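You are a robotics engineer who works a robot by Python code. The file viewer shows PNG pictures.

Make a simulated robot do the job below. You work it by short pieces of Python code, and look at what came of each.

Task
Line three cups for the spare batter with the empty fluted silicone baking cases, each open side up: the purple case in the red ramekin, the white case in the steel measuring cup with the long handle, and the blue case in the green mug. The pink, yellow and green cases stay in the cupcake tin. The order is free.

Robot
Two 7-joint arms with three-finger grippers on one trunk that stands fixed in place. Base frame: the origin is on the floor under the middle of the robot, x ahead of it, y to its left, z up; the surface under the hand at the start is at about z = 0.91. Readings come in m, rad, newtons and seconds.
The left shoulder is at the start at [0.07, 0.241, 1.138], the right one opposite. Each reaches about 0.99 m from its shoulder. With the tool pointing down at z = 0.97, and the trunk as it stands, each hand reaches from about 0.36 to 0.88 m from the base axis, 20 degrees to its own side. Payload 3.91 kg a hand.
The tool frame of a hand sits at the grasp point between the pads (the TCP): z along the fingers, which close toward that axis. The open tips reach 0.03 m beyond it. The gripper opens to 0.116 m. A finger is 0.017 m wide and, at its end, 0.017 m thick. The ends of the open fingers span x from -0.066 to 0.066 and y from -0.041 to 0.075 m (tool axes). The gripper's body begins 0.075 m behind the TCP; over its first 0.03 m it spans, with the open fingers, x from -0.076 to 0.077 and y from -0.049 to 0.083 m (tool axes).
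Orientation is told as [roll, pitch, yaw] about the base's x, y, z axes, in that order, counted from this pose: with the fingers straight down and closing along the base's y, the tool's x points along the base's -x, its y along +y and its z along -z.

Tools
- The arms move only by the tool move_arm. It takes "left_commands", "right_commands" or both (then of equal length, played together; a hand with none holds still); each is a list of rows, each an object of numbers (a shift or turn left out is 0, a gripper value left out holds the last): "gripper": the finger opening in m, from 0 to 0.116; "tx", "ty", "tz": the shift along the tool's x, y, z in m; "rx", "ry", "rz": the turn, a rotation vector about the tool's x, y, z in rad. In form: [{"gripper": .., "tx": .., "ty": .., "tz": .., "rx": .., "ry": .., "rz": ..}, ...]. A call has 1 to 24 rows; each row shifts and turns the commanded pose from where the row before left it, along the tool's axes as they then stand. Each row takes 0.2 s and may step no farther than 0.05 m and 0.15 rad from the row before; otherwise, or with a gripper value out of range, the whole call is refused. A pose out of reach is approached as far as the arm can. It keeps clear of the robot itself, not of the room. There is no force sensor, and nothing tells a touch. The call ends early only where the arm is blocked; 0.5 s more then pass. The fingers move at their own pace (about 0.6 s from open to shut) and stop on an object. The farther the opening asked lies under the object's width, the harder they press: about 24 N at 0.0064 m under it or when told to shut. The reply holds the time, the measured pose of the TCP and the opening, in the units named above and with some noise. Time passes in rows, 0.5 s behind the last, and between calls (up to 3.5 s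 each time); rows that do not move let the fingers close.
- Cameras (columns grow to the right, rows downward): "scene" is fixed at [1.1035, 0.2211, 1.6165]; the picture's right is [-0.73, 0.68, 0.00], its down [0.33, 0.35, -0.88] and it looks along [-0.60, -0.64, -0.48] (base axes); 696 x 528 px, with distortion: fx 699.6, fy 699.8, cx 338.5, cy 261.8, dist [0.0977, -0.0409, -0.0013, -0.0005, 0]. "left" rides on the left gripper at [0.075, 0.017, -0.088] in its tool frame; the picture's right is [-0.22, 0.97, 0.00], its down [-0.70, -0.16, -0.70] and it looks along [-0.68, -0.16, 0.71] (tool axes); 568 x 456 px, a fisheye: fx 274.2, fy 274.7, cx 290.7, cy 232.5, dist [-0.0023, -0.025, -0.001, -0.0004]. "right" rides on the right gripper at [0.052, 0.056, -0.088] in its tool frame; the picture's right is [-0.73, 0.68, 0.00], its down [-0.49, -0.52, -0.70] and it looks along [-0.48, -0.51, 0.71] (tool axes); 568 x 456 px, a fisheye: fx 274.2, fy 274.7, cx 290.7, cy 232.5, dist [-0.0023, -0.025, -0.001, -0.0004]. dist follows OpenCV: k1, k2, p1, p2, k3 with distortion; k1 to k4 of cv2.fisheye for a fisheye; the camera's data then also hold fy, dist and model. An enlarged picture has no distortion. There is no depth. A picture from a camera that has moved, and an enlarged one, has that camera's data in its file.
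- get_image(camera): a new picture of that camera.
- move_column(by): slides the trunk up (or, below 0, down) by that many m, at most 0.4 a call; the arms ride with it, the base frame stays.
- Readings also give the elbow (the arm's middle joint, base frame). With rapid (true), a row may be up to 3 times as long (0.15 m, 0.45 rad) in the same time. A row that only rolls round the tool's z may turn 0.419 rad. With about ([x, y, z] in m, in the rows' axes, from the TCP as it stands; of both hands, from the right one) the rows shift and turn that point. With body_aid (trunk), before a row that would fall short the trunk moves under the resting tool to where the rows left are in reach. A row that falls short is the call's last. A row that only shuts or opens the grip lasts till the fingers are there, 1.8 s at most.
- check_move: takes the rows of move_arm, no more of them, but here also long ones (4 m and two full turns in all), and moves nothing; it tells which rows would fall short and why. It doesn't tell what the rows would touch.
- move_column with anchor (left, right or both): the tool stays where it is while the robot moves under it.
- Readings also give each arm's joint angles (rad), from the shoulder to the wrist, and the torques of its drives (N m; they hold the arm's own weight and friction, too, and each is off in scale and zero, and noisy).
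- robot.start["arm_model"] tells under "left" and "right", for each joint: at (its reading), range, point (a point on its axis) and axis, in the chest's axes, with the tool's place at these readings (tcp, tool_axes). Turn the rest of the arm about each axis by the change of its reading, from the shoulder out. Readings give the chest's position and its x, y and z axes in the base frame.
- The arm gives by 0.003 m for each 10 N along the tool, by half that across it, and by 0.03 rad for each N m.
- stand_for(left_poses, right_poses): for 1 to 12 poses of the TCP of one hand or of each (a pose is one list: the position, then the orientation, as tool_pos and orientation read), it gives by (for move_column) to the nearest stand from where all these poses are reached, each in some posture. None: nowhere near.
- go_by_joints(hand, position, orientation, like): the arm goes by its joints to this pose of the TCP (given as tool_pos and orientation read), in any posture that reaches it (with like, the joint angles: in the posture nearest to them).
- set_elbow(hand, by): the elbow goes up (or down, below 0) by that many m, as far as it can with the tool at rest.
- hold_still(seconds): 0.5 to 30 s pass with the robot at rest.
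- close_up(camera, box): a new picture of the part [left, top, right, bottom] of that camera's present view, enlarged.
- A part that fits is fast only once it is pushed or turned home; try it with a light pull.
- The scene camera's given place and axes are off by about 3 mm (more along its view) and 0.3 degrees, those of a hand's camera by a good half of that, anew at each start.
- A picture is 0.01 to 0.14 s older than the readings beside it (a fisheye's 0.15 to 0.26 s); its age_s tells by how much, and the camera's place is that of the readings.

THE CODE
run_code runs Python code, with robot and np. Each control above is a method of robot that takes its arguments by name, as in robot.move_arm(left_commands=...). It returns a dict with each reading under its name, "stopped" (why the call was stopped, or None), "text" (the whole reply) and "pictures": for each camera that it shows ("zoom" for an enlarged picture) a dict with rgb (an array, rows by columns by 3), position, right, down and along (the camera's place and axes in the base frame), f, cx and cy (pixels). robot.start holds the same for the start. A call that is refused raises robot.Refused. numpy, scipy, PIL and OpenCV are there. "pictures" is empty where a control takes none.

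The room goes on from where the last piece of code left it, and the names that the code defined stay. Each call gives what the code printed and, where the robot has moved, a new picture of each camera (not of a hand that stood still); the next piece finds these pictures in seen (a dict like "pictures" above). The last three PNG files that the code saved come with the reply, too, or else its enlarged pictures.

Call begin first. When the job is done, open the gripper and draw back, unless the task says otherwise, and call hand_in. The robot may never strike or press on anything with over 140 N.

Request:
begin()

```text
The code runs in /workdir/runs/start0.
time_s: 0.0
left_tool_pos: [0.5581, -0.0243, 1.3209]
left_orientation: [0.002, 0.001, 0.0]
left_width: 0.1161
left_joint angles: [2.742, -0.077, 0.653, 1.075, 0.529, -2.094, 1.326]
left_joint torques: [17.78, 7.94, 1.89, -10.72, 0.0, -0.08, 0.19]
left_elbow: [0.2331, 0.1941, 1.4678]
right_tool_pos: [0.418, -0.6095, 1.2526]
right_orientation: [-0.001, -0.001, 0.001]
right_width: 0.1161
right_joint angles: [2.923, 0.099, -0.894, 1.466, 0.654, -1.758, -0.363]
right_joint torques: [9.98, -13.5, -2.31, -7.49, 0.0, -0.1, 0.04]
right_elbow: [0.172, -0.3034, 1.4919]
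trunk travel left (down, up): [-0.675, 0.165]
chest position: [0.0031, -0.0026, 1.1366]
chest axes: [[1.0, 0.0002, -0.0032], [-0.0002, 1.0, 0.0017], [0.0032, -0.0017, 1.0]]
at 0 s; pictures: scene, right, left
```

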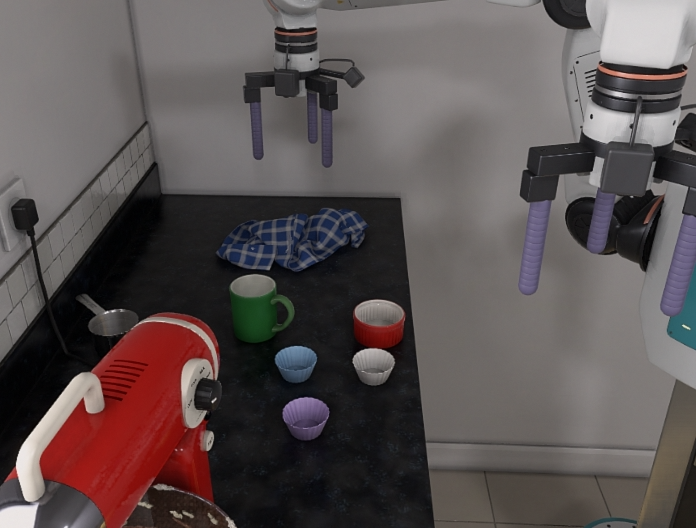

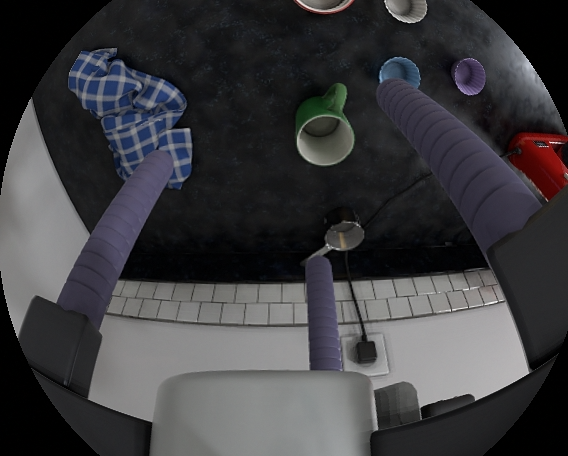

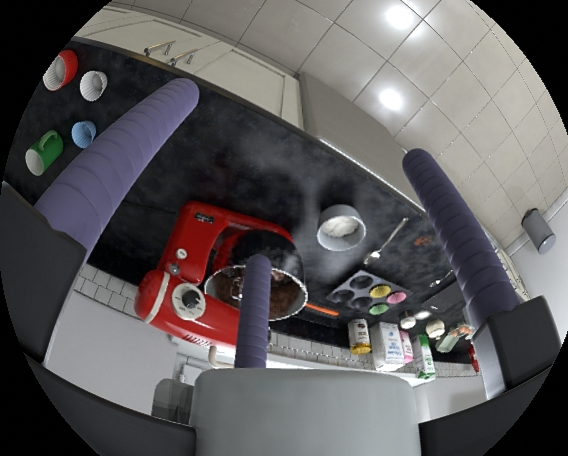

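```python
import json
s=robot.start
print(s.keys())
print(s['text'])
for k,v in s['pictures'].items():
    print(k,{a:(b if a!='rgb' else b.shape) for a,b in v.items()})
print(s['arm_model'])
r=robot.close_up(camera='scene',box=[200,250,440,460])
r=robot.close_up(camera='scene',box=[50,270,170,370])
```

```text
dict_keys(['stopped', 'text', 'time_s', 'left_tool_pos', 'left_orientation', 'left_width', 'left_joint angles', 'left_joint torques', 'left_elbow', 'right_tool_pos', 'right_orientation', 'right_width', 'right_joint angles', 'right_joint torques', 'right_elbow', 'trunk travel left (down, up)', 'chest position', 'chest axes', 'pictures', 'arm_model'])
time_s: 0.0
left_tool_pos: [0.5581, -0.0243, 1.3209]
left_orientation: [0.002, 0.001, 0.0]
left_width: 0.1161
left_joint angles: [2.742, -0.077, 0.653, 1.075, 0.529, -2.094, 1.326]
left_joint torques: [17.78, 7.94, 1.89, -10.72, 0.0, -0.08, 0.19]
left_elbow: [0.2331, 0.1941, 1.4678]
right_tool_pos: [0.418, -0.6095, 1.2526]
right_orientation: [-0.001, -0.001, 0.001]
right_width: 0.1161
right_joint angles: [2.923, 0.099, -0.894, 1.466, 0.654, -1.758, -0.363]
right_joint torques: [9.98, -13.5, -2.31, -7.49, 0.0, -0.1, 0.04]
right_elbow: [0.172, -0.3034, 1.4919]
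trunk travel left (down, up): [-0.675, 0.165]
chest position: [0.0031, -0.0026, 1.1366]
chest axes: [[1.0, 0.0002, -0.0032], [-0.0002, 1.0, 0.0017], [0.0032, -0.0017, 1.0]]
scene {'position': array([1.1035, 0.2211, 1.6165]), 'right': array([-0.7316,  0.6817,  0.    ]), 'down': array([ 0.3294,  0.3535, -0.8755]), 'along': array([-0.5968, -0.6405, -0.4832]), 'f': 699.6, 'cx': 338.5, 'cy': 261.8, 'fy': 699.8, 'dist': array([ 0.0977, -0.0409, -0.0013, -0.0005,  0.    ]), 'model': 'radial', 'age_s': 0.043, 'rgb': (528, 696, 3)}
right {'position': array([ 0.3673, -0.553 ,  1.3409]), 'right': array([7.316e-01, 6.817e-01, 1.000e-04]), 'down': array([ 0.4872, -0.5229,  0.6995]), 'along': array([ 0.4768, -0.5117, -0.7146]), 'f': 274.2, 'cx': 290.7, 'cy': 232.5, 'fy': 274.7, 'dist': array([-0.0023, -0.025 , -0.001 , -0.0004]), 'model': 'fisheye', 'age_s': 0.184, 'rgb': (456, 568, 3)}
left {'position': array([ 0.4834, -0.0071,  1.41  ]), 'right': array([2.226e-01, 9.750e-01, 9.000e-04]), 'down': array([ 0.6954, -0.1594,  0.7007]), 'along': array([ 0.6833, -0.1553, -0.7134]), 'f': 274.2, 'cx': 290.7, 'cy': 232.5, 'fy': 274.7, 'dist': array([-0.0023, -0.025 , -0.001 , -0.0004]), 'model': 'fisheye', 'age_s': 0.188, 'rgb': (456, 568, 3)}
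{'left': {'at': [2.74244, -0.07662, 0.6531, 1.07512, 0.52953, -2.09387, 1.32575], 'range': [[-1.15192, 2.96706], [-0.40143, 2.56563], [-2.56563, 2.56563], [0.03491, 2.51327], [-2.86234, 2.86234], [-2.86234, 2.86234], [-3.00197, 3.00197]], 'point': [[0.0664, 0.167, 0.0003], [0.0664, 0.2429, 0.0002], [0.1091, 0.2346, 0.1023], [0.232, 0.1954, 0.3294], [0.3332, 0.1317, 0.3775], [0.5484, -0.0192, 0.4123], [0.5488, -0.0194, 0.3573]], 'axis': [[0.0, -1.0, 0.0017], [-0.9226, 0.0007, 0.3857], [-0.3846, 0.075, -0.92], [0.5841, 0.7916, -0.1796], [-0.8117, 0.5691, -0.1313], [-0.8432, -0.2095, 0.495], [-0.0067, 0.0025, 1.0]], 'slides': [False, False, False, False, False, False, False], 'tcp': [0.5499, -0.0198, 0.1873], 'tool_axes': [[-1.0, -0.0009, -0.0067], [-0.0009, 1.0, -0.0025], [0.0067, -0.0025, -1.0]]}, 'right': {'at': [2.92343, 0.09879, -0.89343, 1.4659, 0.6538, -1.75755, -0.36285], 'range': [[-1.15192, 2.96706], [-0.40143, 2.56563], [-2.56563, 2.56563], [0.03491, 2.51327], [-2.86234, 2.86234], [-2.86234, 2.86234], [-3.00197, 3.00197]], 'point': [[0.0664, -0.1631, 0.0009], [0.0664, -0.2391, 0.001], [0.09, -0.2498, 0.109], [0.1643, -0.3002, 0.3541], [0.2459, -0.3982, 0.3733], [0.4089, -0.6054, 0.3455], [0.4093, -0.6056, 0.2905]], 'axis': [[0.0, -1.0, 0.0017], [0.977, -0.0004, -0.2133], [0.2123, -0.097, 0.9724], [0.7744, 0.6236, -0.1069], [0.6149, -0.7816, -0.1046], [-0.3031, -0.8115, -0.4995], [0.0064, -0.0032, -1.0]], 'slides': [False, False, False, False, False, False, False], 'tcp': [0.4104, -0.6061, 0.1205], 'tool_axes': [[-1.0, -0.0013, -0.0064], [-0.0013, 1.0, -0.0032], [0.0064, -0.0032, -1.0]]}}
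at 0 s; pictures: 002_zoom.png, 003_zoom.png
```

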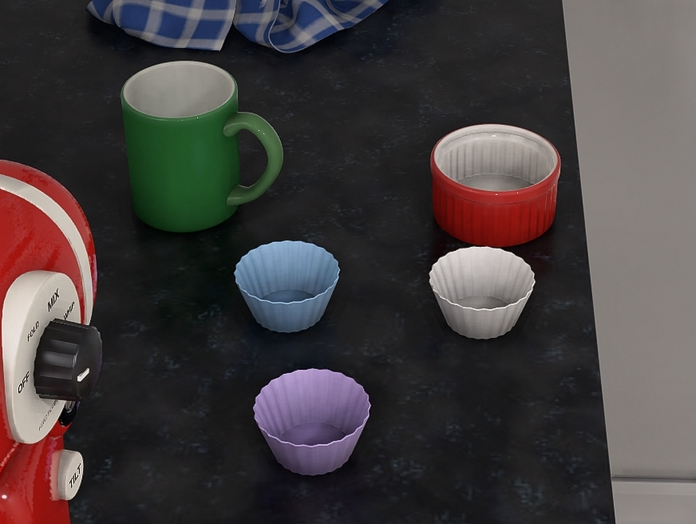

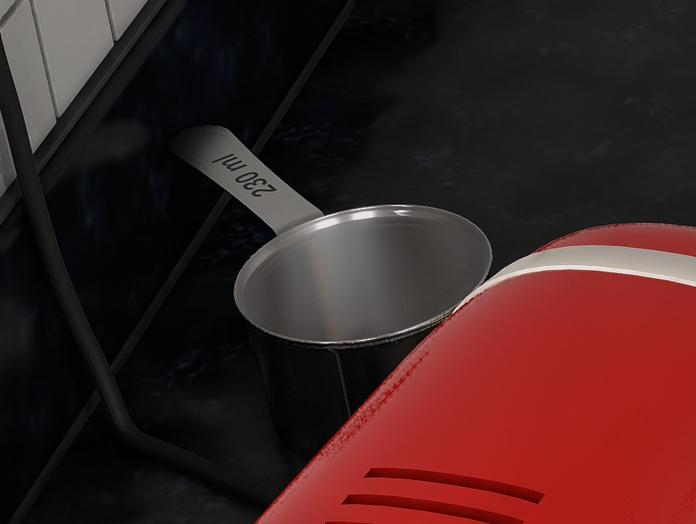

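```python
r=robot.close_up(camera='left',box=[310,230,500,390])
r=robot.close_up(camera='right',box=[270,170,410,290])
r=robot.close_up(camera='right',box=[270,0,510,190])
```

```text
at 0 s; pictures: 004_zoom.png, 005_zoom.png, 006_zoom.png
```

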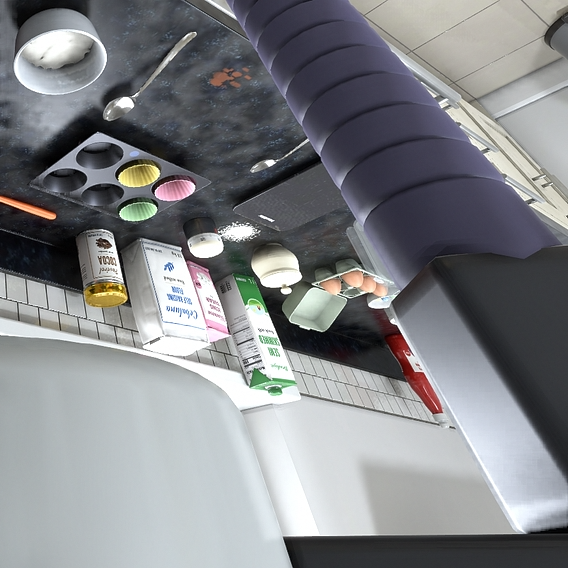

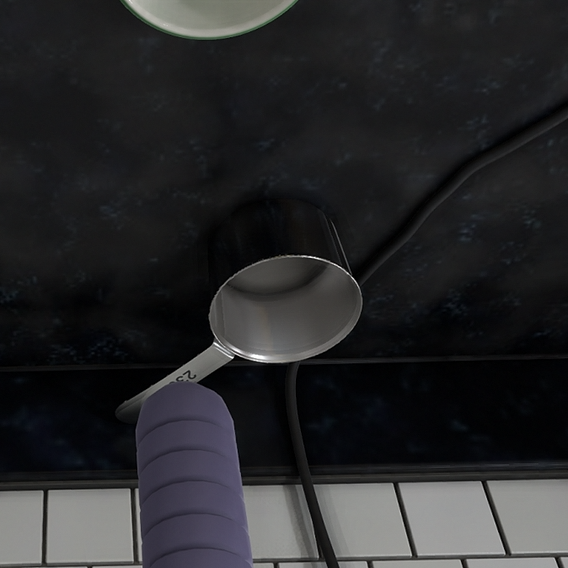

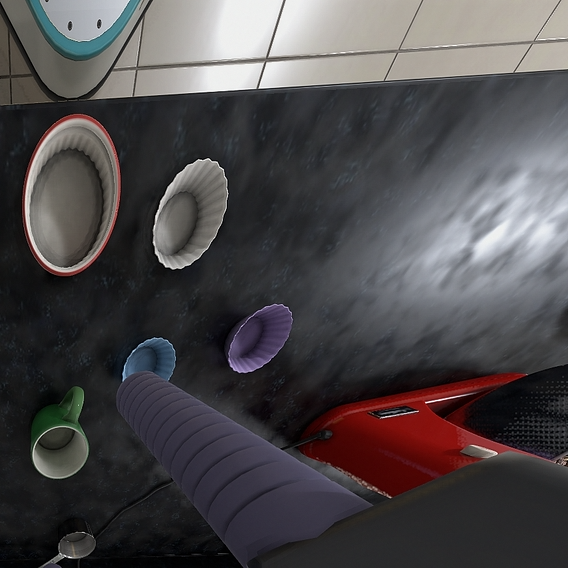

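```python
import cv2
from PIL import Image
from scipy.spatial.transform import Rotation as Rot
from scipy.optimize import least_squares
np.set_printoptions(precision=4,suppress=True)
def Kof(c): return np.array([[c['f'],0,c['cx']],[0,c.get('fy',c['f']),c['cy']],[0,0,1.]])
def Rof(c): return np.array([c['right'],c['down'],c['along']])
def ray(c,uv):
    uv=np.array(uv,float).reshape(-1,1,2)
    m=c.get('model')
    if m=='fisheye':
        xy=((uv.reshape(-1,2)-[c['cx'],c['cy']])/[c['f'],c['fy']])
        td=np.linalg.norm(xy,axis=1); k=c['dist']; th=td.copy()
        for i in range(30):
            th=td/(1+k[0]*th**2+k[1]*th**4+k[2]*th**6+k[3]*th**8)
        d=np.c_[xy/np.maximum(td,1e-9)[:,None]*np.sin(th)[:,None],np.cos(th)]
    elif m=='radial':
        n=cv2.undistortPoints(uv,Kof(c),np.array(c['dist'])).reshape(-1,2); d=np.c_[n,np.ones(len(n))]
    else:
        n=(uv.reshape(-1,2)-[c['cx'],c['cy']])/[c['f'],c.get('fy',c['f'])]; d=np.c_[n,np.ones(len(n))]
    d=d@Rof(c); d/=np.linalg.norm(d,axis=1)[:,None]
    return d if len(d)>1 else d[0]
def proj(c,P):
    P=np.array(P,float).reshape(-1,3); q=(P-c['position'])@Rof(c).T
    m=c.get('model')
    if m=='fisheye':
        r=np.linalg.norm(q[:,:2],axis=1); th=np.arctan2(r,q[:,2]); k=c['dist']
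        td=th*(1+k[0]*th**2+k[1]*th**4+k[2]*th**6+k[3]*th**8)
        n=q[:,:2]/np.maximum(r,1e-9)[:,None]*td[:,None]
        uv=n*[c['f'],c['fy']]+[c['cx'],c['cy']]
    elif m=='radial':
        uv=cv2.projectPoints(q,np.zeros(3),np.zeros(3),Kof(c),np.array(c['dist']))[0].reshape(-1,2)
    else:
        uv=q[:,:2]/q[:,2:]*[c['f'],c.get('fy',c['f'])]+[c['cx'],c['cy']]
    return uv if len(uv)>1 else uv[0]
def onz(c,uv,z):
    d=ray(c,uv); 
    if d.ndim==1: return c['position']+d*(z-c['position'][2])/d[2]
    return c['position']+d*((z-c['position'][2])/d[:,2])[:,None]
def tri(obs):
    A=np.zeros((3,3));b=np.zeros(3)
    for c,uv in obs:
        d=ray(c,uv);M=np.eye(3)-np.outer(d,d);A+=M;b+=M@c['position']
    p=np.linalg.solve(A,b)
    return p,[np.linalg.norm(np.cross(p-c['position'],ray(c,uv))) for c,uv in obs]
S0=s['pictures']['scene'];R0=s['pictures']['right'];L0=s['pictures']['left']
print({a:b for a,b in r['pictures']['zoom'].items() if a!='rgb'})
for n,a,b in [('mug',(253,286),(326,141)),('blue',(296,357),(400,75)),('purple',(306,411),(469,76)),('white',(373,360),(406,5)),('steel',(114,322),(344,236))]:
    print(n,tri([(S0,a),(R0,b)]))
print(onz(S0,(379,312),0.955))
print('edge',onz(S0,(401,198),0.91),onz(S0,(434,520),0.91),onz(S0,(162,196),0.91))
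```

```text
{'position': array([ 0.3673, -0.553 ,  1.3409]), 'right': array([0.7316, 0.6817, 0.0001]), 'down': array([ 0.4872, -0.5229,  0.6995]), 'along': array([ 0.4768, -0.5117, -0.7146]), 'f': 252.7, 'cx': 26.1, 'cy': 541.6, 'age_s': 0.184}
mug (array([ 0.5092, -0.6352,  1.001 ]), [np.float64(0.0026690215118439433), np.float64(0.002669021511843833)])
blue (array([ 0.532 , -0.4921,  0.9388]), [np.float64(0.00021621526281823177), np.float64(0.00021621526281818664)])
purple (array([ 0.6047, -0.3856,  0.9381]), [np.float64(0.001772664536618067), np.float64(0.0017726645366179716)])
white (array([ 0.4492, -0.405 ,  0.938 ]), [np.float64(0.003240937971199904), np.float64(0.0032409379711998347)])
steel (array([ 0.706 , -0.7597,  0.9573]), [np.float64(0.0022700731285407315), np.float64(0.002270073128540636)])
[ 0.3578 -0.4764  0.955 ]
edge [-0.1081 -0.8501  0.91  ] [ 0.5968 -0.1485  0.91  ] [ 0.3218 -1.2642  0.91  ]
at 0 s; pictures: none, as the robot has not moved
```

```python
Z={}
def zoom(cam,box,name=None):
    r=robot.close_up(camera=cam,box=[int(b) for b in box]); z=r['pictures']['zoom']
    if name: Z[name]=z
    return z
zoom('scene',[262,335,402,445],'cases');zoom('scene',[215,262,335,352],'mug');zoom('scene',[325,290,445,390],'ram')
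for k,z in Z.items(): print(k,{a:b for a,b in z.items() if a!='rgb'},z['rgb'].shape)
```

```text
cases {'position': array([1.1035, 0.2211, 1.6165]), 'right': array([-0.7316,  0.6817,  0.    ]), 'down': array([ 0.3294,  0.3535, -0.8755]), 'along': array([-0.5968, -0.6405, -0.4832]), 'f': 3358.3, 'cx': 378.9, 'cy': -350.8, 'age_s': 0.043} (524, 696, 3)
mug {'position': array([1.1035, 0.2211, 1.6165]), 'right': array([-0.7316,  0.6817,  0.    ]), 'down': array([ 0.3294,  0.3535, -0.8755]), 'along': array([-0.5968, -0.6405, -0.4832]), 'f': 4069.4, 'cx': 716.1, 'cy': -0.8, 'age_s': 0.043} (524, 696, 3)
ram {'position': array([1.1035, 0.2211, 1.6165]), 'right': array([-0.7316,  0.6817,  0.    ]), 'down': array([ 0.3294,  0.3535, -0.8755]), 'along': array([-0.5968, -0.6405, -0.4832]), 'f': 3676.7, 'cx': 104.1, 'cy': -148.2, 'age_s': 0.043} (524, 696, 3)
at 0 s; pictures: 007_zoom.png, 008_zoom.png, 009_zoom.png
```

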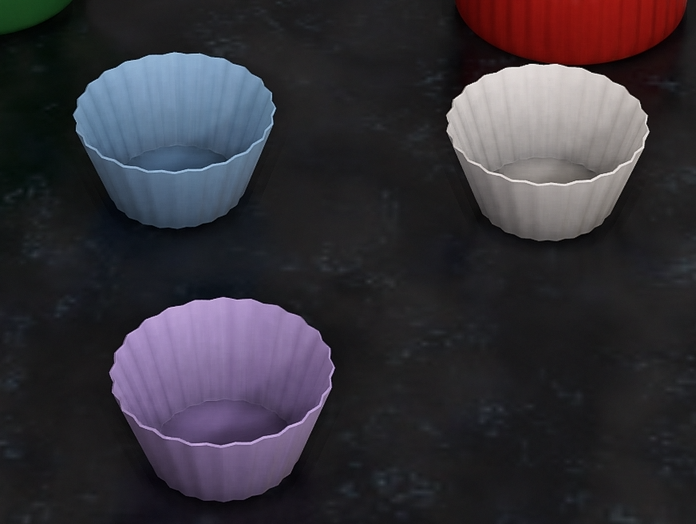

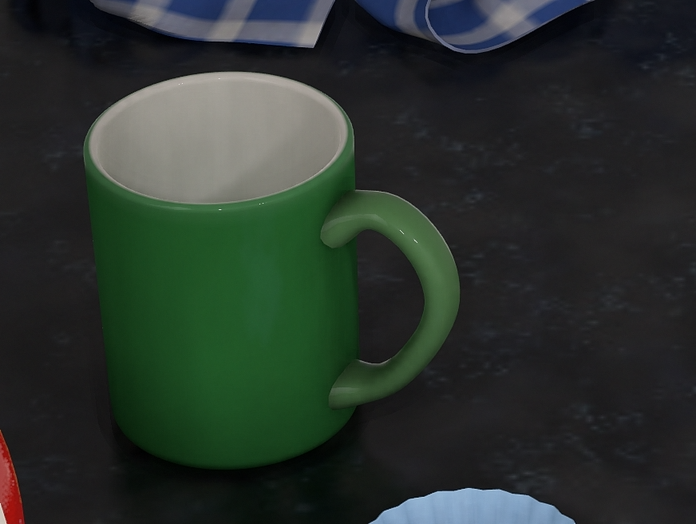

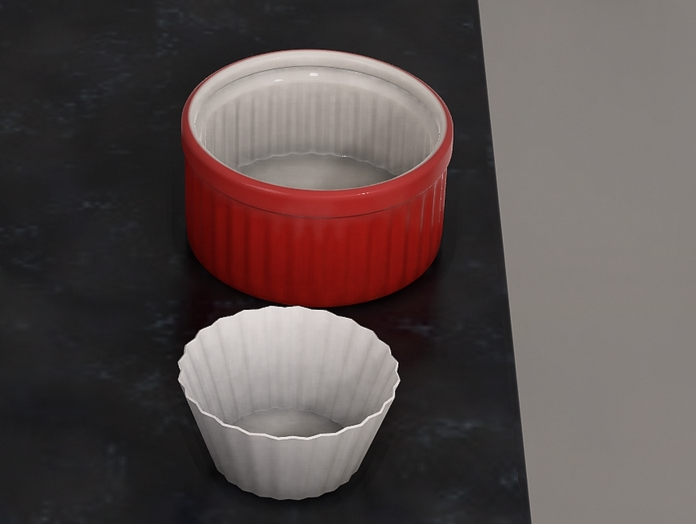

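```python
def circ(P):
    P=np.array(P)[:,:2]; A=np.c_[2*P,np.ones(len(P))]; x=np.linalg.lstsq(A,(P**2).sum(1),rcond=None)[0]
    r=np.sqrt(x[2]+x[0]**2+x[1]**2); return x[:2],r,np.std(np.linalg.norm(P-x[:2],axis=1))
def coax(c,top,bot,z0=0.91):
    def f(p):
        a=np.linalg.norm(onz(c,top,p[2])[:,:2]-p[:2],axis=1)-p[3]
        b=np.linalg.norm(onz(c,bot,z0)[:,:2]-p[:2],axis=1)-p[4]
        return np.r_[a,b]
    cc,rr,_=circ(onz(c,top,z0+0.04))
    o=least_squares(f,[*cc,z0+0.04,rr,rr*0.8]); return o.x,np.std(o.fun)
c=Z['cases']
print('blue',coax(c,[(75,120),(275,108),(178,53),(170,172),(106,73),(247,70),(105,158),(247,152)],[(124,213),(146,225),(175,229),(207,222),(228,208)]))
print('white',coax(c,[(446,120),(649,128),(545,64),(550,185),(475,79),(620,84),(477,168),(619,168)],[(497,225),(520,237),(549,241),(580,235),(600,222)]))
print('purple',coax(c,[(110,373),(335,370),(226,297),(220,446),(143,318),(305,318),(140,426),(303,424)],[(164,481),(192,497),(222,502),(256,495),(283,477)]))
print('mug',coax(Z['mug'],[(84,152),(354,132),(222,71),(220,212),(120,98),(315,89),(125,197),(318,184)],[(122,430),(160,458),(230,470),(300,455),(340,430)]))
print('ram',coax(Z['ram'],[(181,122),(454,122),(315,49),(320,201),(220,70),(415,72),(220,178),(415,178)],[(195,255),(230,288),(320,307),(400,287),(435,255)]))
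```

```text
blue (array([ 0.5379, -0.4857,  0.9428,  0.0329,  0.0205]), np.float64(0.0003566375430847799))
white (array([ 0.4514, -0.3972,  0.9425,  0.0334,  0.021 ]), np.float64(0.00028579031538868816))
purple (array([ 0.6093, -0.3782,  0.9425,  0.0337,  0.0214]), np.float64(0.00034780757881664614))
mug (array([ 0.5102, -0.6302,  1.0023,  0.0399,  0.0365]), np.float64(0.0003878861876662925))
ram (array([ 0.36  , -0.4744,  0.9543,  0.0453,  0.0417]), np.float64(0.000649647867883757))
at 0 s; pictures: none, as the robot has not moved
```

```python
zs=zoom('scene',[50,270,170,370],'steelS'); zr=zoom('right',[270,170,410,290],'steelR')
ps=[(234,292),(493,250),(380,204),(340,347),(270,243),(460,217),(270,333),(440,325)]
pr=[(209,318),(362,298),(295,254),(278,363),(240,272),(340,267),(240,355),(340,340)]
def f(p):
    return np.r_[np.linalg.norm(onz(zs,ps,p[2])[:,:2]-p[:2],axis=1)-p[3],np.linalg.norm(onz(zr,pr,p[2])[:,:2]-p[:2],axis=1)-p[3]]
o=least_squares(f,[0.706,-0.76,0.96,0.037]);print(o.x,np.std(o.fun))
for z in (0.955,0.96,0.965,0.97): print(z,circ(onz(zs,ps,z)),circ(onz(zr,pr,z)))
print('wall base',onz(zr,[(50,366),(500,355)],0.91))
print('handle tip',tri([(zs,(185,135)),(zr,(118,413))]))
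for p in ([0.706,-0.76,0.945],[0.706,-0.76,1.02],[0.51,-0.63,0.95],[0.68,-0.735,0.945],[0.66,-0.72,0.945]):
    print(p,robot.stand_for(right_poses=[p+[0,0,0]])['text'])
```

```text
[ 0.7092 -0.7587  0.9575  0.0403] 0.0035055219679503056
0.955 (array([ 0.7051, -0.7578]), np.float64(0.040643074056259304), np.float64(0.00102263101642874)) (array([ 0.7139, -0.7637]), np.float64(0.04041219836659401), np.float64(0.0005560945405079533))
0.96 (array([ 0.7081, -0.7504]), np.float64(0.0403358701707244), np.float64(0.0010149013791163391)) (array([ 0.7094, -0.761 ]), np.float64(0.039888588644302204), np.float64(0.000548889376728391))
0.965 (array([ 0.7112, -0.743 ]), np.float64(0.04002866628520145), np.float64(0.0010071717418039603)) (array([ 0.705 , -0.7583]), np.float64(0.039364978922011525), np.float64(0.0005416842129488158))
0.97 (array([ 0.7142, -0.7356]), np.float64(0.039721462399666965), np.float64(0.0009994421044915265)) (array([ 0.7005, -0.7556]), np.float64(0.03884136919972632), np.float64(0.0005344790491692518))
wall base [[ 0.6843 -0.9202  0.91  ]
 [ 0.8824 -0.7217  0.91  ]]
handle tip (array([ 0.7085, -0.885 ,  0.953 ]), [np.float64(0.0018880444027861807), np.float64(0.0018880444027861564)])
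[0.706, -0.76, 0.945] by: None
[0.706, -0.76, 1.02] by: None
[0.51, -0.63, 0.95] by: 0.0
[0.68, -0.735, 0.945] by: None
[0.66, -0.72, 0.945] by: None
at 0 s; pictures: scene, 010_zoom.png, 011_zoom.png
```

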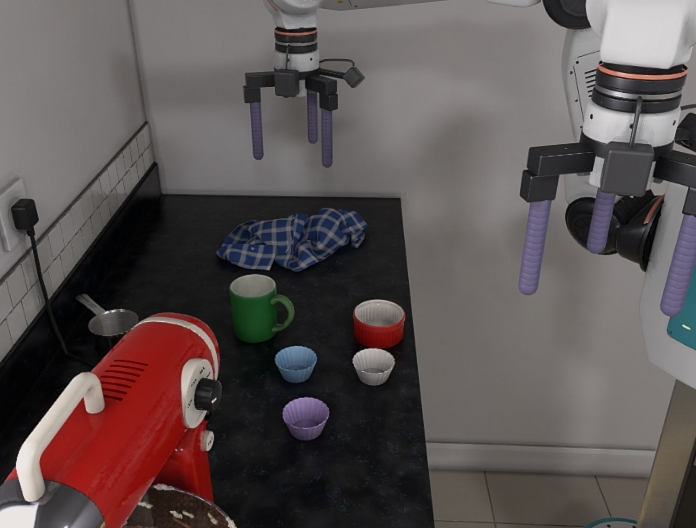

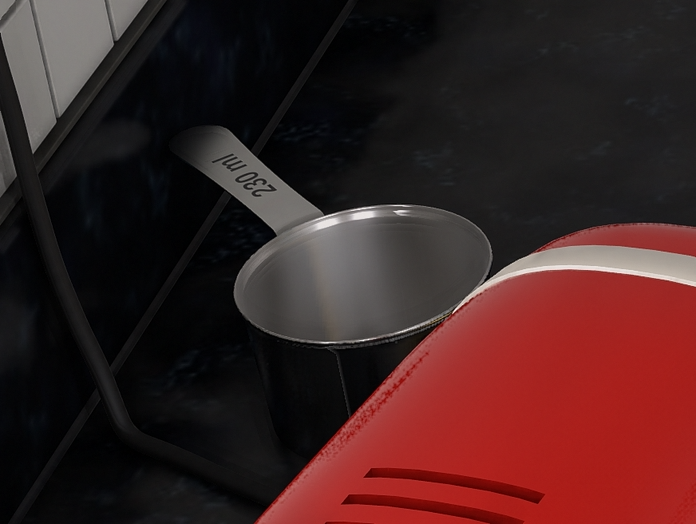

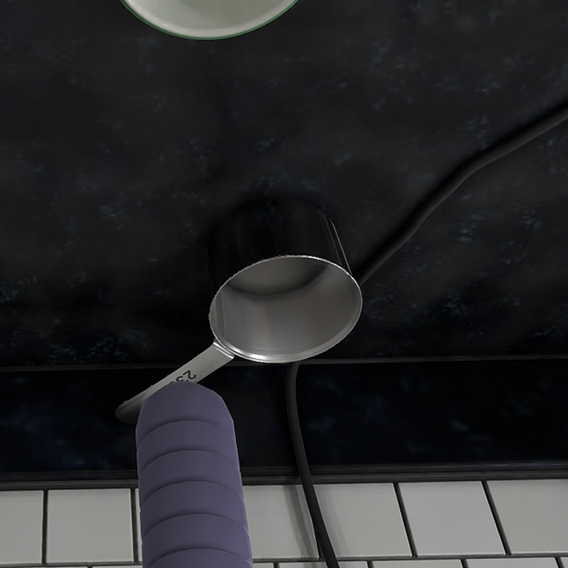

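```python
RD=np.array([[-1,0,0],[0,1,0],[0,0,-1.]]) # columns: tool axes when down
def o2R(o): return Rot.from_euler('xyz',o).as_matrix()@RD
def R2o(R): return Rot.from_matrix(R@RD.T).as_euler('xyz')
sh=np.array([0.07,-0.241])
def leanR(p,deg,yaw=0.0,az=None):
    if az is None:
        u=np.array(p[:2])-sh; u/=np.linalg.norm(u)
    else: u=np.array([np.cos(az),np.sin(az)])
    ax=np.array([u[1],-u[0],0])  # turns -z toward u
    return Rot.from_rotvec(ax*np.radians(deg)).as_matrix()@Rot.from_euler('z',yaw).as_matrix()@RD
print(leanR([0.71,-0.76],20)[:,2])
for z in (0.945,0.97,1.02):
  for d in (10,15,20,25,30,35,40):
    R=leanR([0.71,-0.76],d)
    p=np.array([0.71,-0.76,z-0.03])-0.03*R[:,2]
    print(z,d,robot.stand_for(right_poses=[list(map(float,p))+list(map(float,R2o(R)))])['text'])
m=s['arm_model']['right'];P=np.array(m['point'])
print(np.linalg.norm(P[3]-P[1]),np.linalg.norm(P[5]-P[3]),np.linalg.norm(np.array(m['tcp'])-P[5]))
```

```text
[ 0.2656 -0.2154 -0.9397]
0.945 10 by: None
0.945 15 by: None
0.945 20 by: None
0.945 25 by: 0.0
0.945 30 by: 0.0
0.945 35 by: 0.0
0.945 40 by: 0.0
0.97 10 by: None
0.97 15 by: None
0.97 20 by: None
0.97 25 by: 0.0
0.97 30 by: 0.0
0.97 35 by: 0.0
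0.97 40 by: 0.0
1.02 10 by: None
1.02 15 by: None
1.02 20 by: None
1.02 25 by: 0.0
1.02 30 by: 0.0
1.02 35 by: 0.0
1.02 40 by: 0.0
0.37147978410675325 0.39121625733090387 0.22500608880650316
at 0 s; pictures: scene
```

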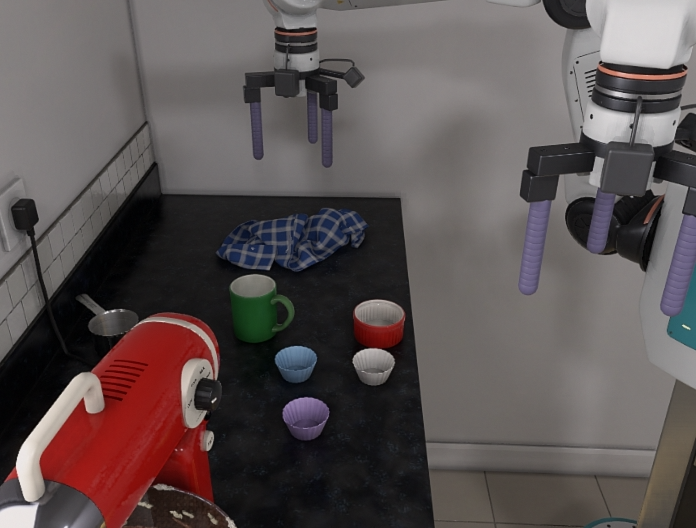

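```python
print('knob',tri([(S0,(209,393)),(L0,(189,298))]))
print('tilt btn',tri([(S0,(209,440)),(L0,(181,254))]))
z6=zoom('right',[400,40,568,220],'mix')
z7=zoom('left',[120,180,330,370],'mixL')
for n,uv in [('base corner',(180,207)),('base front r',(290,228))]:
    print(n,onz(L0,uv,0.93))
print(onz(R0,(515,137),0.93),onz(R0,(505,155),0.92))
```

```text
knob (array([ 0.8262, -0.2646,  1.1711]), [np.float64(0.0022673853854827952), np.float64(0.002267385385482644)])
tilt btn (array([ 0.8115, -0.3011,  1.0757]), [np.float64(0.002144505170419689), np.float64(0.002144505170419568)])
base corner [ 0.8017 -0.3492  0.93  ]
base front r [ 0.9279 -0.1099  0.93  ]
[ 0.7896 -0.3403  0.93  ] [ 0.8236 -0.378   0.92  ]
at 0 s; pictures: 040_zoom.png, 041_zoom.png
```

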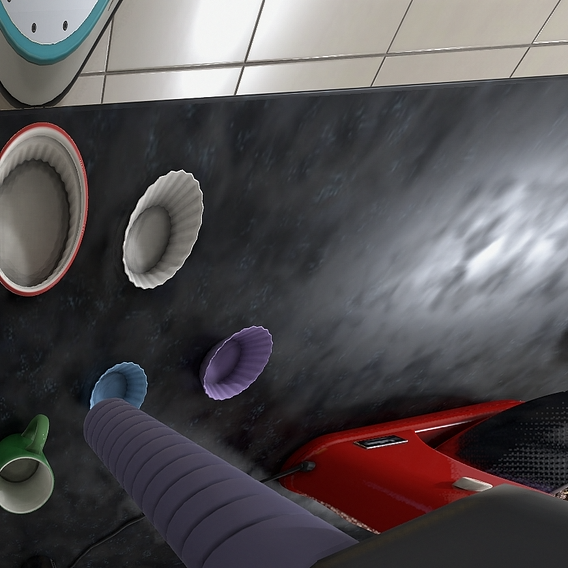

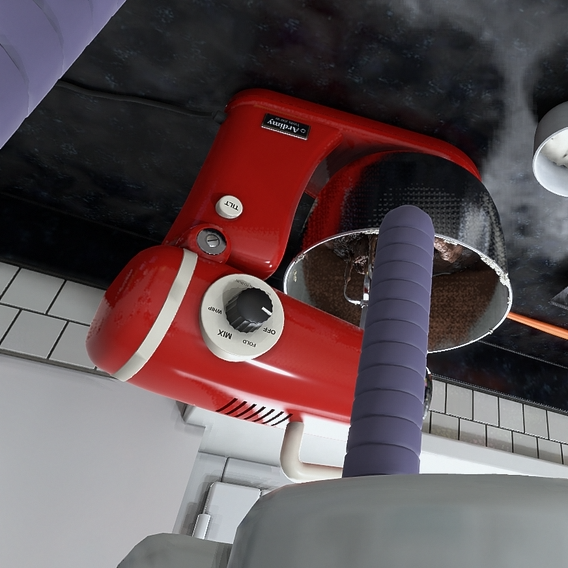

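```python
cmd={'p':np.array(s['right_tool_pos']),'R':o2R([0,0,0])}
last=s
def rows_to(p0,R0,p1,R1,step=0.04,astep=0.12,grip=None,n=None):
    rv=Rot.from_matrix(R0.T@R1).as_rotvec()
    if n is None: n=int(max(1,np.ceil(np.linalg.norm(p1-p0)/step),np.ceil(np.linalg.norm(rv)/astep)))
    rows=[];R=R0.copy()
    for i in range(n):
        t=R.T@((p1-p0)/n); w=rv/n
        row=dict(tx=float(t[0]),ty=float(t[1]),tz=float(t[2]),rx=float(w[0]),ry=float(w[1]),rz=float(w[2]))
        if grip is not None: row['gripper']=float(grip)
        rows.append(row); R=R@Rot.from_rotvec(w).as_matrix()
    return rows
def report(r):
    p=np.array(r['right_tool_pos']);R=o2R(r['right_orientation'])
    print('t',r['time_s'],'pos',p,'err',(p-cmd['p'])*1000,'rot err',Rot.from_matrix(R@cmd['R'].T).as_rotvec(),'w',r['right_width'],'stopped',r['stopped'],'elbow',r['right_elbow'])
def go(p=None,R=None,step=0.04,astep=0.12,grip=None,d=None,quiet=False):
    global last
    p1=cmd['p'].copy() if p is None else np.array(p,float)
    if d is not None: p1=p1+np.array(d,float)
    R1=cmd['R'] if R is None else R
    rows=rows_to(cmd['p'],cmd['R'],p1,R1,step,astep,grip)
    for i in range(0,len(rows),24):
        r=robot.move_arm(right_commands=rows[i:i+24]); last=r
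        if r['stopped']:
            print('STOPPED',r['text']); cmd['p']=np.array(r['right_tool_pos']);cmd['R']=o2R(r['right_orientation']); return r
    cmd['p']=p1;cmd['R']=R1
    if not quiet: report(r)
    return r
def grip(w):
    global last
    r=robot.move_arm(right_commands=[{'gripper':float(w)}]); last=r; report(r); return r
r=go([0.607,-0.382,1.08],grip=0.0)
print(r['text'])
```

```text
t 3.0 pos [ 0.6073 -0.3817  1.0834] err [0.3 0.3 3.4] rot err [-0.001 -0.003 -0.001] w 0.0082 stopped None elbow [0.292, -0.1717, 1.4279]
time_s: 3.0
left_tool_pos: [0.5578, -0.024, 1.3212]
left_orientation: [0.002, 0.001, 0.0]
left_width: 0.1161
left_joint angles: [2.744, -0.079, 0.654, 1.072, 0.534, -2.1, 1.33]
left_joint torques: [18.07, 7.17, 1.81, -11.11, 0.0, -0.08, 0.12]
left_elbow: [0.2342, 0.1905, 1.4658]
right_tool_pos: [0.6073, -0.3817, 1.0834]
right_orientation: [-0.001, -0.003, -0.001]
right_width: 0.0082
right_joint angles: [2.562, -0.234, -0.595, 1.599, 0.93, -1.407, -0.234]
right_joint torques: [17.42, -0.75, -6.66, -6.44, -0.01, -0.19, 0.08]
right_elbow: [0.292, -0.1717, 1.4279]
right joints allow a turn about the tool's z of: [0.349, -4.712]
trunk travel left (down, up): [-0.675, 0.165]
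chest position: [0.0041, -0.0015, 1.1363]
chest axes: [[1.0, 0.0001, -0.0037], [-0.0001, 1.0, 0.0008], [0.0037, -0.0008, 1.0]]
at 3 s; pictures: scene, right
```

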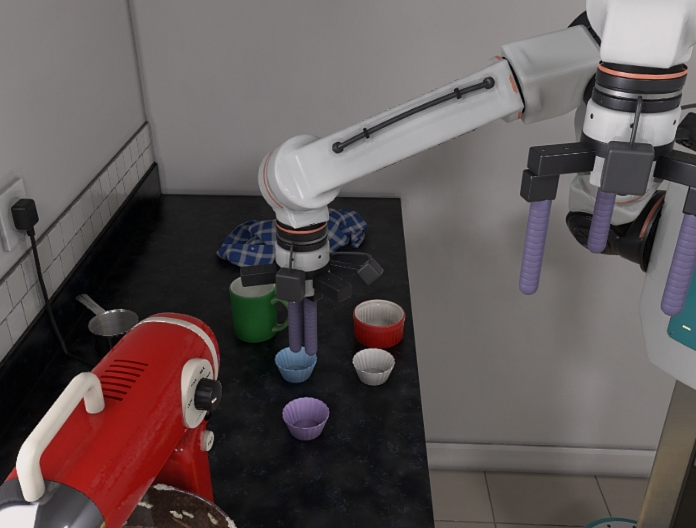

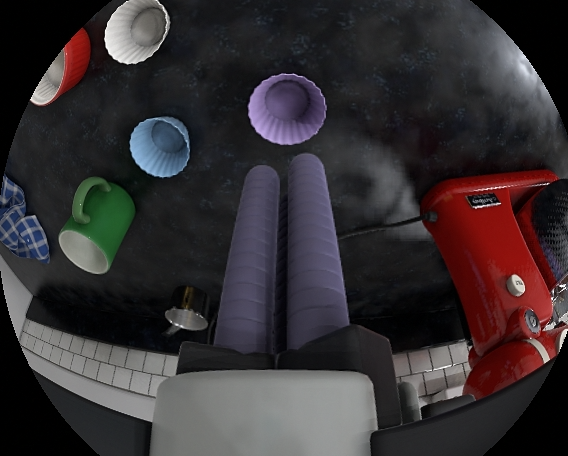

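```python
r=robot.hold_still(seconds=0.5);report(r)
z1=zoom('right',[220,60,350,200],'h1'); z2=zoom('scene',[250,280,360,375],'s1')
H1=seen['right']
print(proj(z1,cmd['p']+[0,0,-0.03]),proj(z2,np.array(r['right_tool_pos'])+[0,0,-0.03]))
```

```text
t 5.7 pos [ 0.6076 -0.3819  1.0831] err [0.6 0.1 3.1] rot err [-0.001 -0.003 -0.001] w 0.0082 stopped None elbow [0.292, -0.1717, 1.4279]
[300.4153 490.7161] [337.0665 372.3315]
at 6 s; pictures: scene, 045_zoom.png, 046_zoom.png
```

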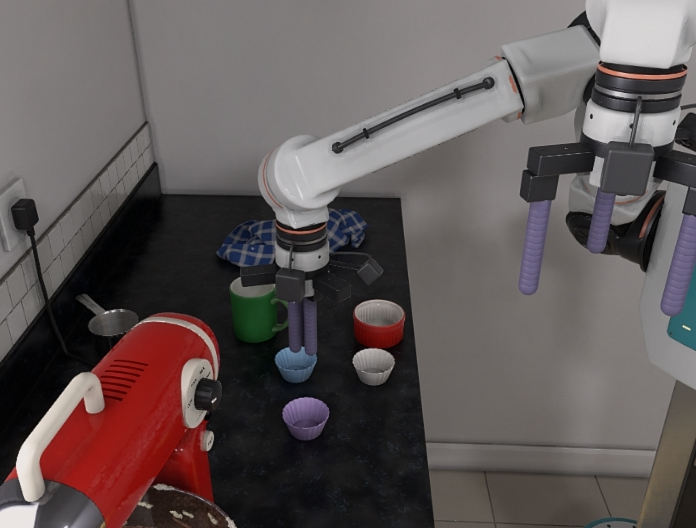

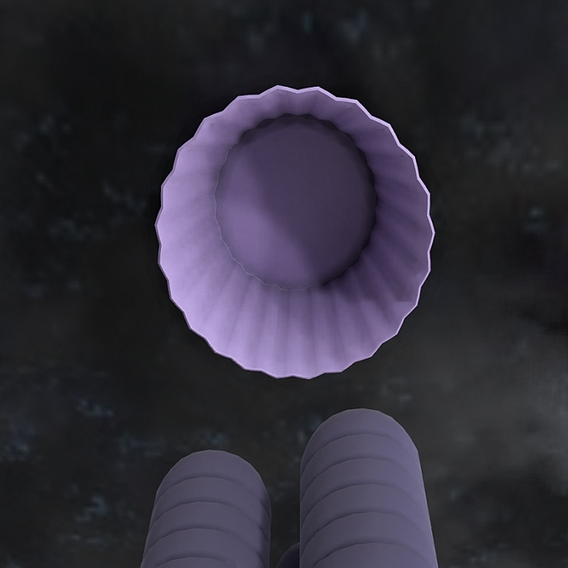

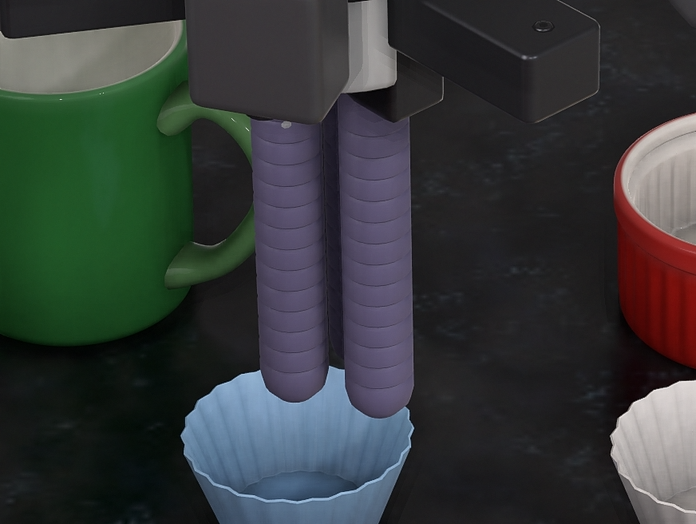

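```python
def ring(c,r,n=60,R=None):
    a=np.linspace(0,2*np.pi,n); P=np.c_[r*np.cos(a),r*np.sin(a),0*a]
    if R is not None: P=P@R.T
    return P+np.array(c)
def tips(r,w=None):
    p=np.array(r['right_tool_pos']);R=o2R(r['right_orientation']); w=r['right_width'] if w is None else w
    rr=w/2+0.0085
    return np.array([p+R@np.array([rr*np.cos(a),rr*np.sin(a),0.0215]) for a in np.radians([90,210,330])])
def overlay(c,name,rings=(),spheres=(),pts=()):
    im=np.ascontiguousarray(c['rgb']).copy()
    for P in rings:
        uv=proj(c,P); cv2.polylines(im,[np.round(uv*16).astype(np.int32)],False,(255,255,0),1,cv2.LINE_AA,4)
    for q in spheres:
        d=q-c['position'];d/=np.linalg.norm(d);a=np.cross(d,[0.3,0.5,1]);a/=np.linalg.norm(a);b=np.cross(d,a)
        uv=proj(c,ring(q,0.0085,R=np.c_[a,b,d])); cv2.polylines(im,[np.round(uv*16).astype(np.int32)],False,(0,255,0),1,cv2.LINE_AA,4)
    for q in pts:
        cv2.drawMarker(im,tuple(int(round(x)) for x in proj(c,q)),(255,0,0),cv2.MARKER_CROSS,10)
    Image.fromarray(im).save(name)
def rimpts(c,mask,near=None):
    n,lab,st,cen=cv2.connectedComponentsWithStats(mask.astype(np.uint8))
    i=1+np.argmax(st[1:,4]) if near is None else lab[int(near[1]),int(near[0])]
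    cs,_=cv2.findContours((lab==i).astype(np.uint8),cv2.RETR_EXTERNAL,cv2.CHAIN_APPROX_NONE)
    return max(cs,key=len).reshape(-1,2).astype(float)
im=z1['rgb'].astype(int)
pp=rimpts(z1,(im[...,2]>70)&(im[...,2]-im[...,1]>15),near=(295,330))
for z in (0.94,0.9425,0.945): print(z,circ(onz(z1,pp,z)))
bot=[(216,200),(376,205),(297,114),(295,289),(238,142),(355,142),(238,262),(352,265)]
for z in (0.91,0.912,0.915): print(z,circ(onz(z1,bot,z)))
overlay(z1,'o1.png',spheres=tips(r));overlay(z2,'o2.png',spheres=tips(r))
```

```text
0.94 (array([ 0.6067, -0.3847]), np.float64(0.03354254434128432), np.float64(0.0003189130968696498))
0.9425 (array([ 0.6061, -0.384 ]), np.float64(0.03317731628879939), np.float64(0.0003154406110587878))
0.945 (array([ 0.6056, -0.3834]), np.float64(0.03281208823629922), np.float64(0.00031196812524792404))
0.91 (array([ 0.6068, -0.3846]), np.float64(0.021592062053370747), np.float64(0.00012402417011146696))
0.912 (array([ 0.6064, -0.3841]), np.float64(0.021425713347249197), np.float64(0.00012306866803049688))
0.915 (array([ 0.6058, -0.3834]), np.float64(0.021176190288085015), np.float64(0.00012163541490902009))
at 6 s; pictures: o1.png, o2.png
```

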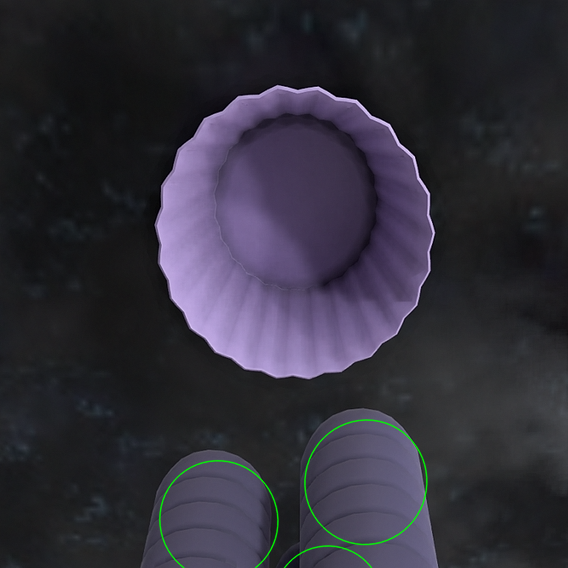

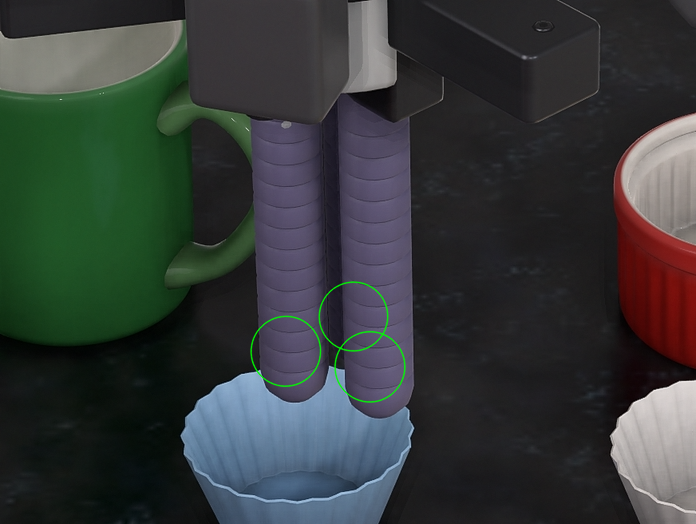

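```python
r=go([0.607,-0.3843,0.985],step=0.03)
z1=zoom('right',[200,70,370,240],'h2'); z2=zoom('scene',[255,370,355,450],'s2')
im=z1['rgb'].astype(int)
overlay(z1,'o1.png',spheres=tips(r),rings=[ring([0.6064,-0.384,0.9425],0.0332),ring([0.6064,-0.384,0.912],0.0214)]);overlay(z2,'o2.png',spheres=tips(r),rings=[ring([0.6064,-0.384,0.9425],0.0332)])
```

```text
t 9.3 pos [ 0.6047 -0.384   0.987 ] err [-2.3  0.3  2. ] rot err [-0.001 -0.003 -0.001] w 0.0082 stopped None elbow [0.3187, -0.189, 1.4086]
at 10 s; pictures: scene, right, o1.png, o2.png
```

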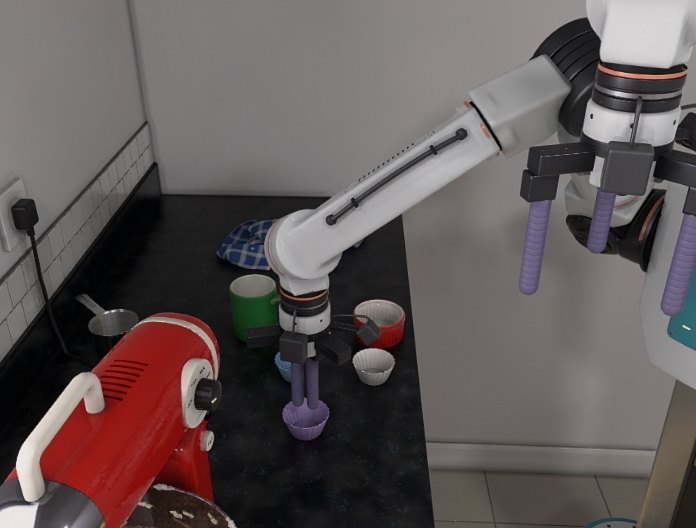

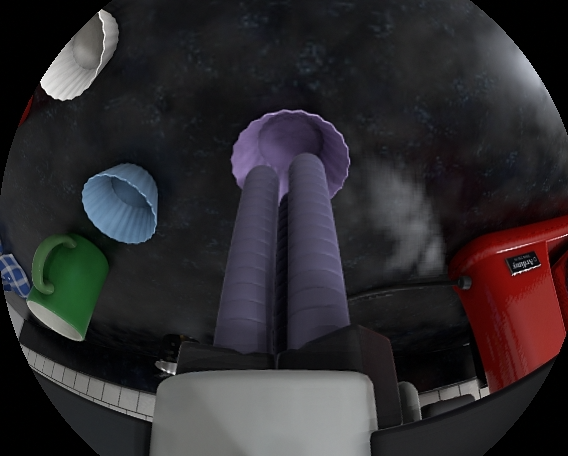

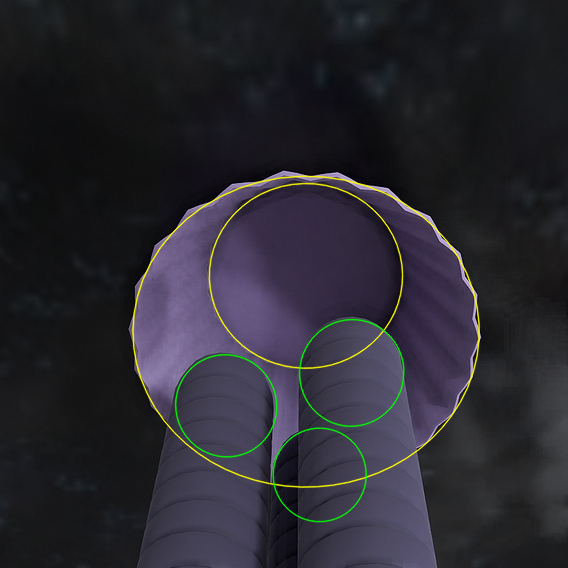

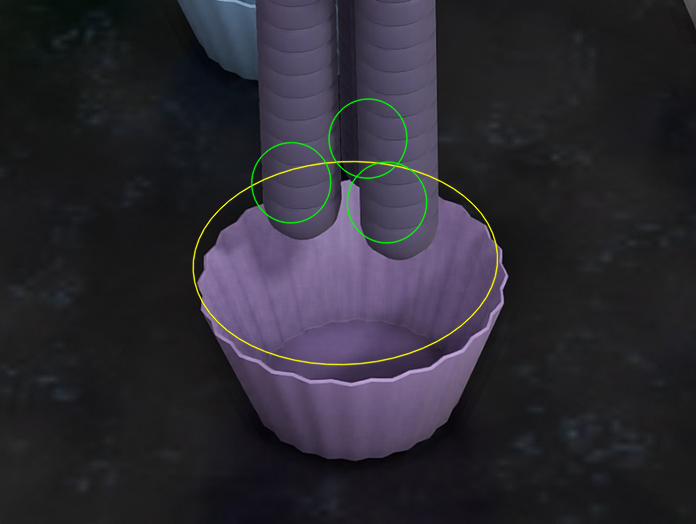

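```python
def meas(r=None):
    r=last if r is None else r
    return np.array(r['right_tool_pos'])
def settle(target,tol=0.0008,it=3,axes=(1,1,1)):
    for i in range(it):
        e=(np.array(target)-meas())*np.array(axes)
        if np.linalg.norm(e)<tol: break
        e=np.clip(e,-0.005,0.005)
        go(d=e,quiet=True)
    print('settled',meas(),'err',(meas()-target)*1000,'cmd off',(cmd['p']-target)*1000,'w',last['right_width'],last['right_orientation'])
PU=np.array([0.6068,-0.3842])
go(d=[0.002,0,-0.022],step=0.011)
settle([*PU,0.963])
go(d=[0,0,-0.014],step=0.007)
settle([*PU,0.948])
z1=zoom('right',[200,90,380,270],'h2'); z2=zoom('scene',[255,370,355,450],'s2')
```

```text
t 12.6 pos [ 0.6063 -0.3835  0.9643] err [-2.7  0.8  1.3] rot err [-0.001 -0.003 -0.001] w 0.0087 stopped None elbow [0.327, -0.1933, 1.3994]
settled [ 0.6063 -0.3837  0.9628] err [-0.5  0.5 -0.2] cmd off [ 0.9 -0.1 -1.6] w 0.0087 [-0.001, -0.003, -0.001]
t 15.6 pos [ 0.6057 -0.3842  0.9495] err [-2.   0.1  2.1] rot err [-0.001 -0.003 -0.001] w 0.0087 stopped None elbow [0.3383, -0.194, 1.3907]
settled [ 0.6072 -0.3825  0.9493] err [0.4 1.7 1.3] cmd off [-0.2  0.4 -1.1] w 0.0087 [-0.001, -0.003, -0.001]
at 18 s; pictures: scene, right, 060_zoom.png, 061_zoom.png
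```

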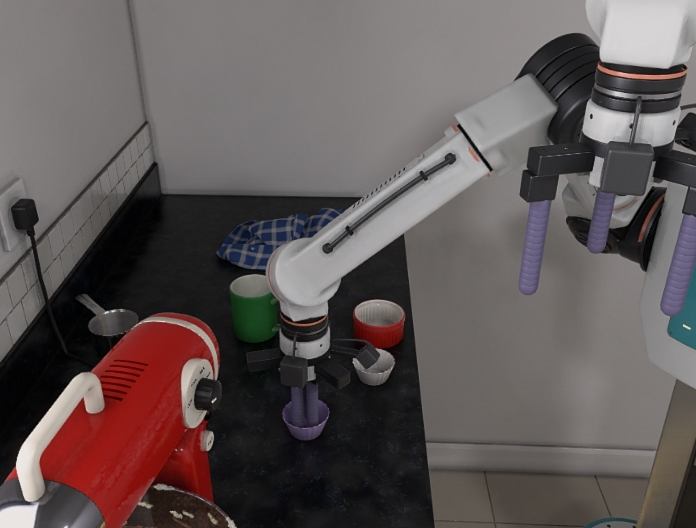

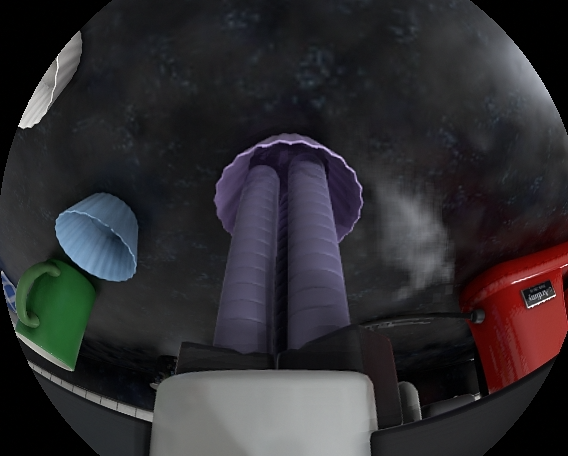

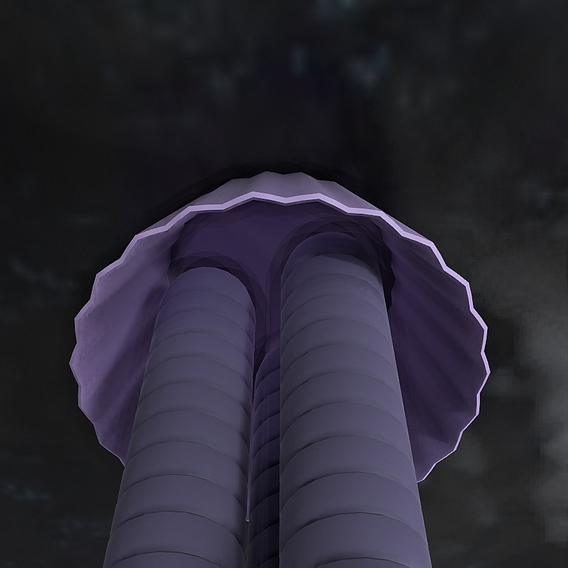

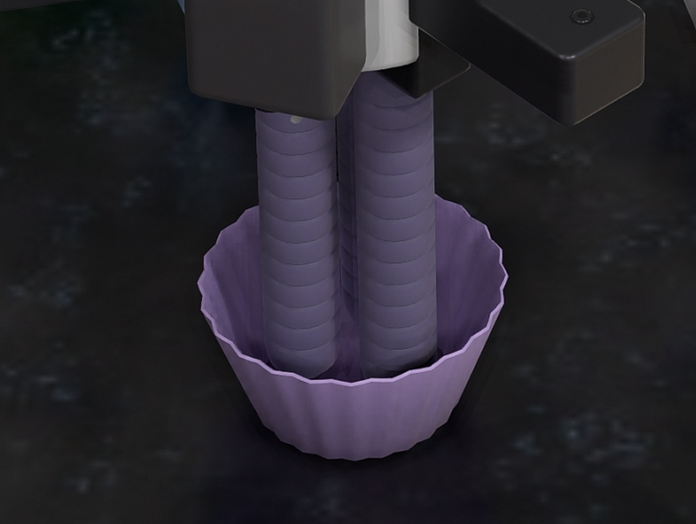

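```python
go(d=[0,-0.001,-0.003])
grip(0.015)
grip(0.020)
z1=zoom('right',[200,90,380,270],'h2'); z2=zoom('scene',[255,370,355,450],'s2')
```

```text
t 20.2 pos [ 0.6065 -0.384   0.9457] err [-0.1  0.8  1.8] rot err [-0.001 -0.003 -0.001] w 0.0087 stopped None elbow [0.3392, -0.1945, 1.3926]
t 21.1 pos [ 0.6068 -0.3841  0.9457] err [0.2 0.7 1.8] rot err [-0.001 -0.001 -0.001] w 0.0125 stopped None elbow [0.3392, -0.1945, 1.3926]
t 26.3 pos [ 0.6068 -0.3838  0.9459] err [0.2 1.  2. ] rot err [ 0.001 -0.001 -0.001] w 0.013 stopped None elbow [0.3389, -0.1969, 1.3913]
at 27 s; pictures: scene, right, 066_zoom.png, 067_zoom.png
```

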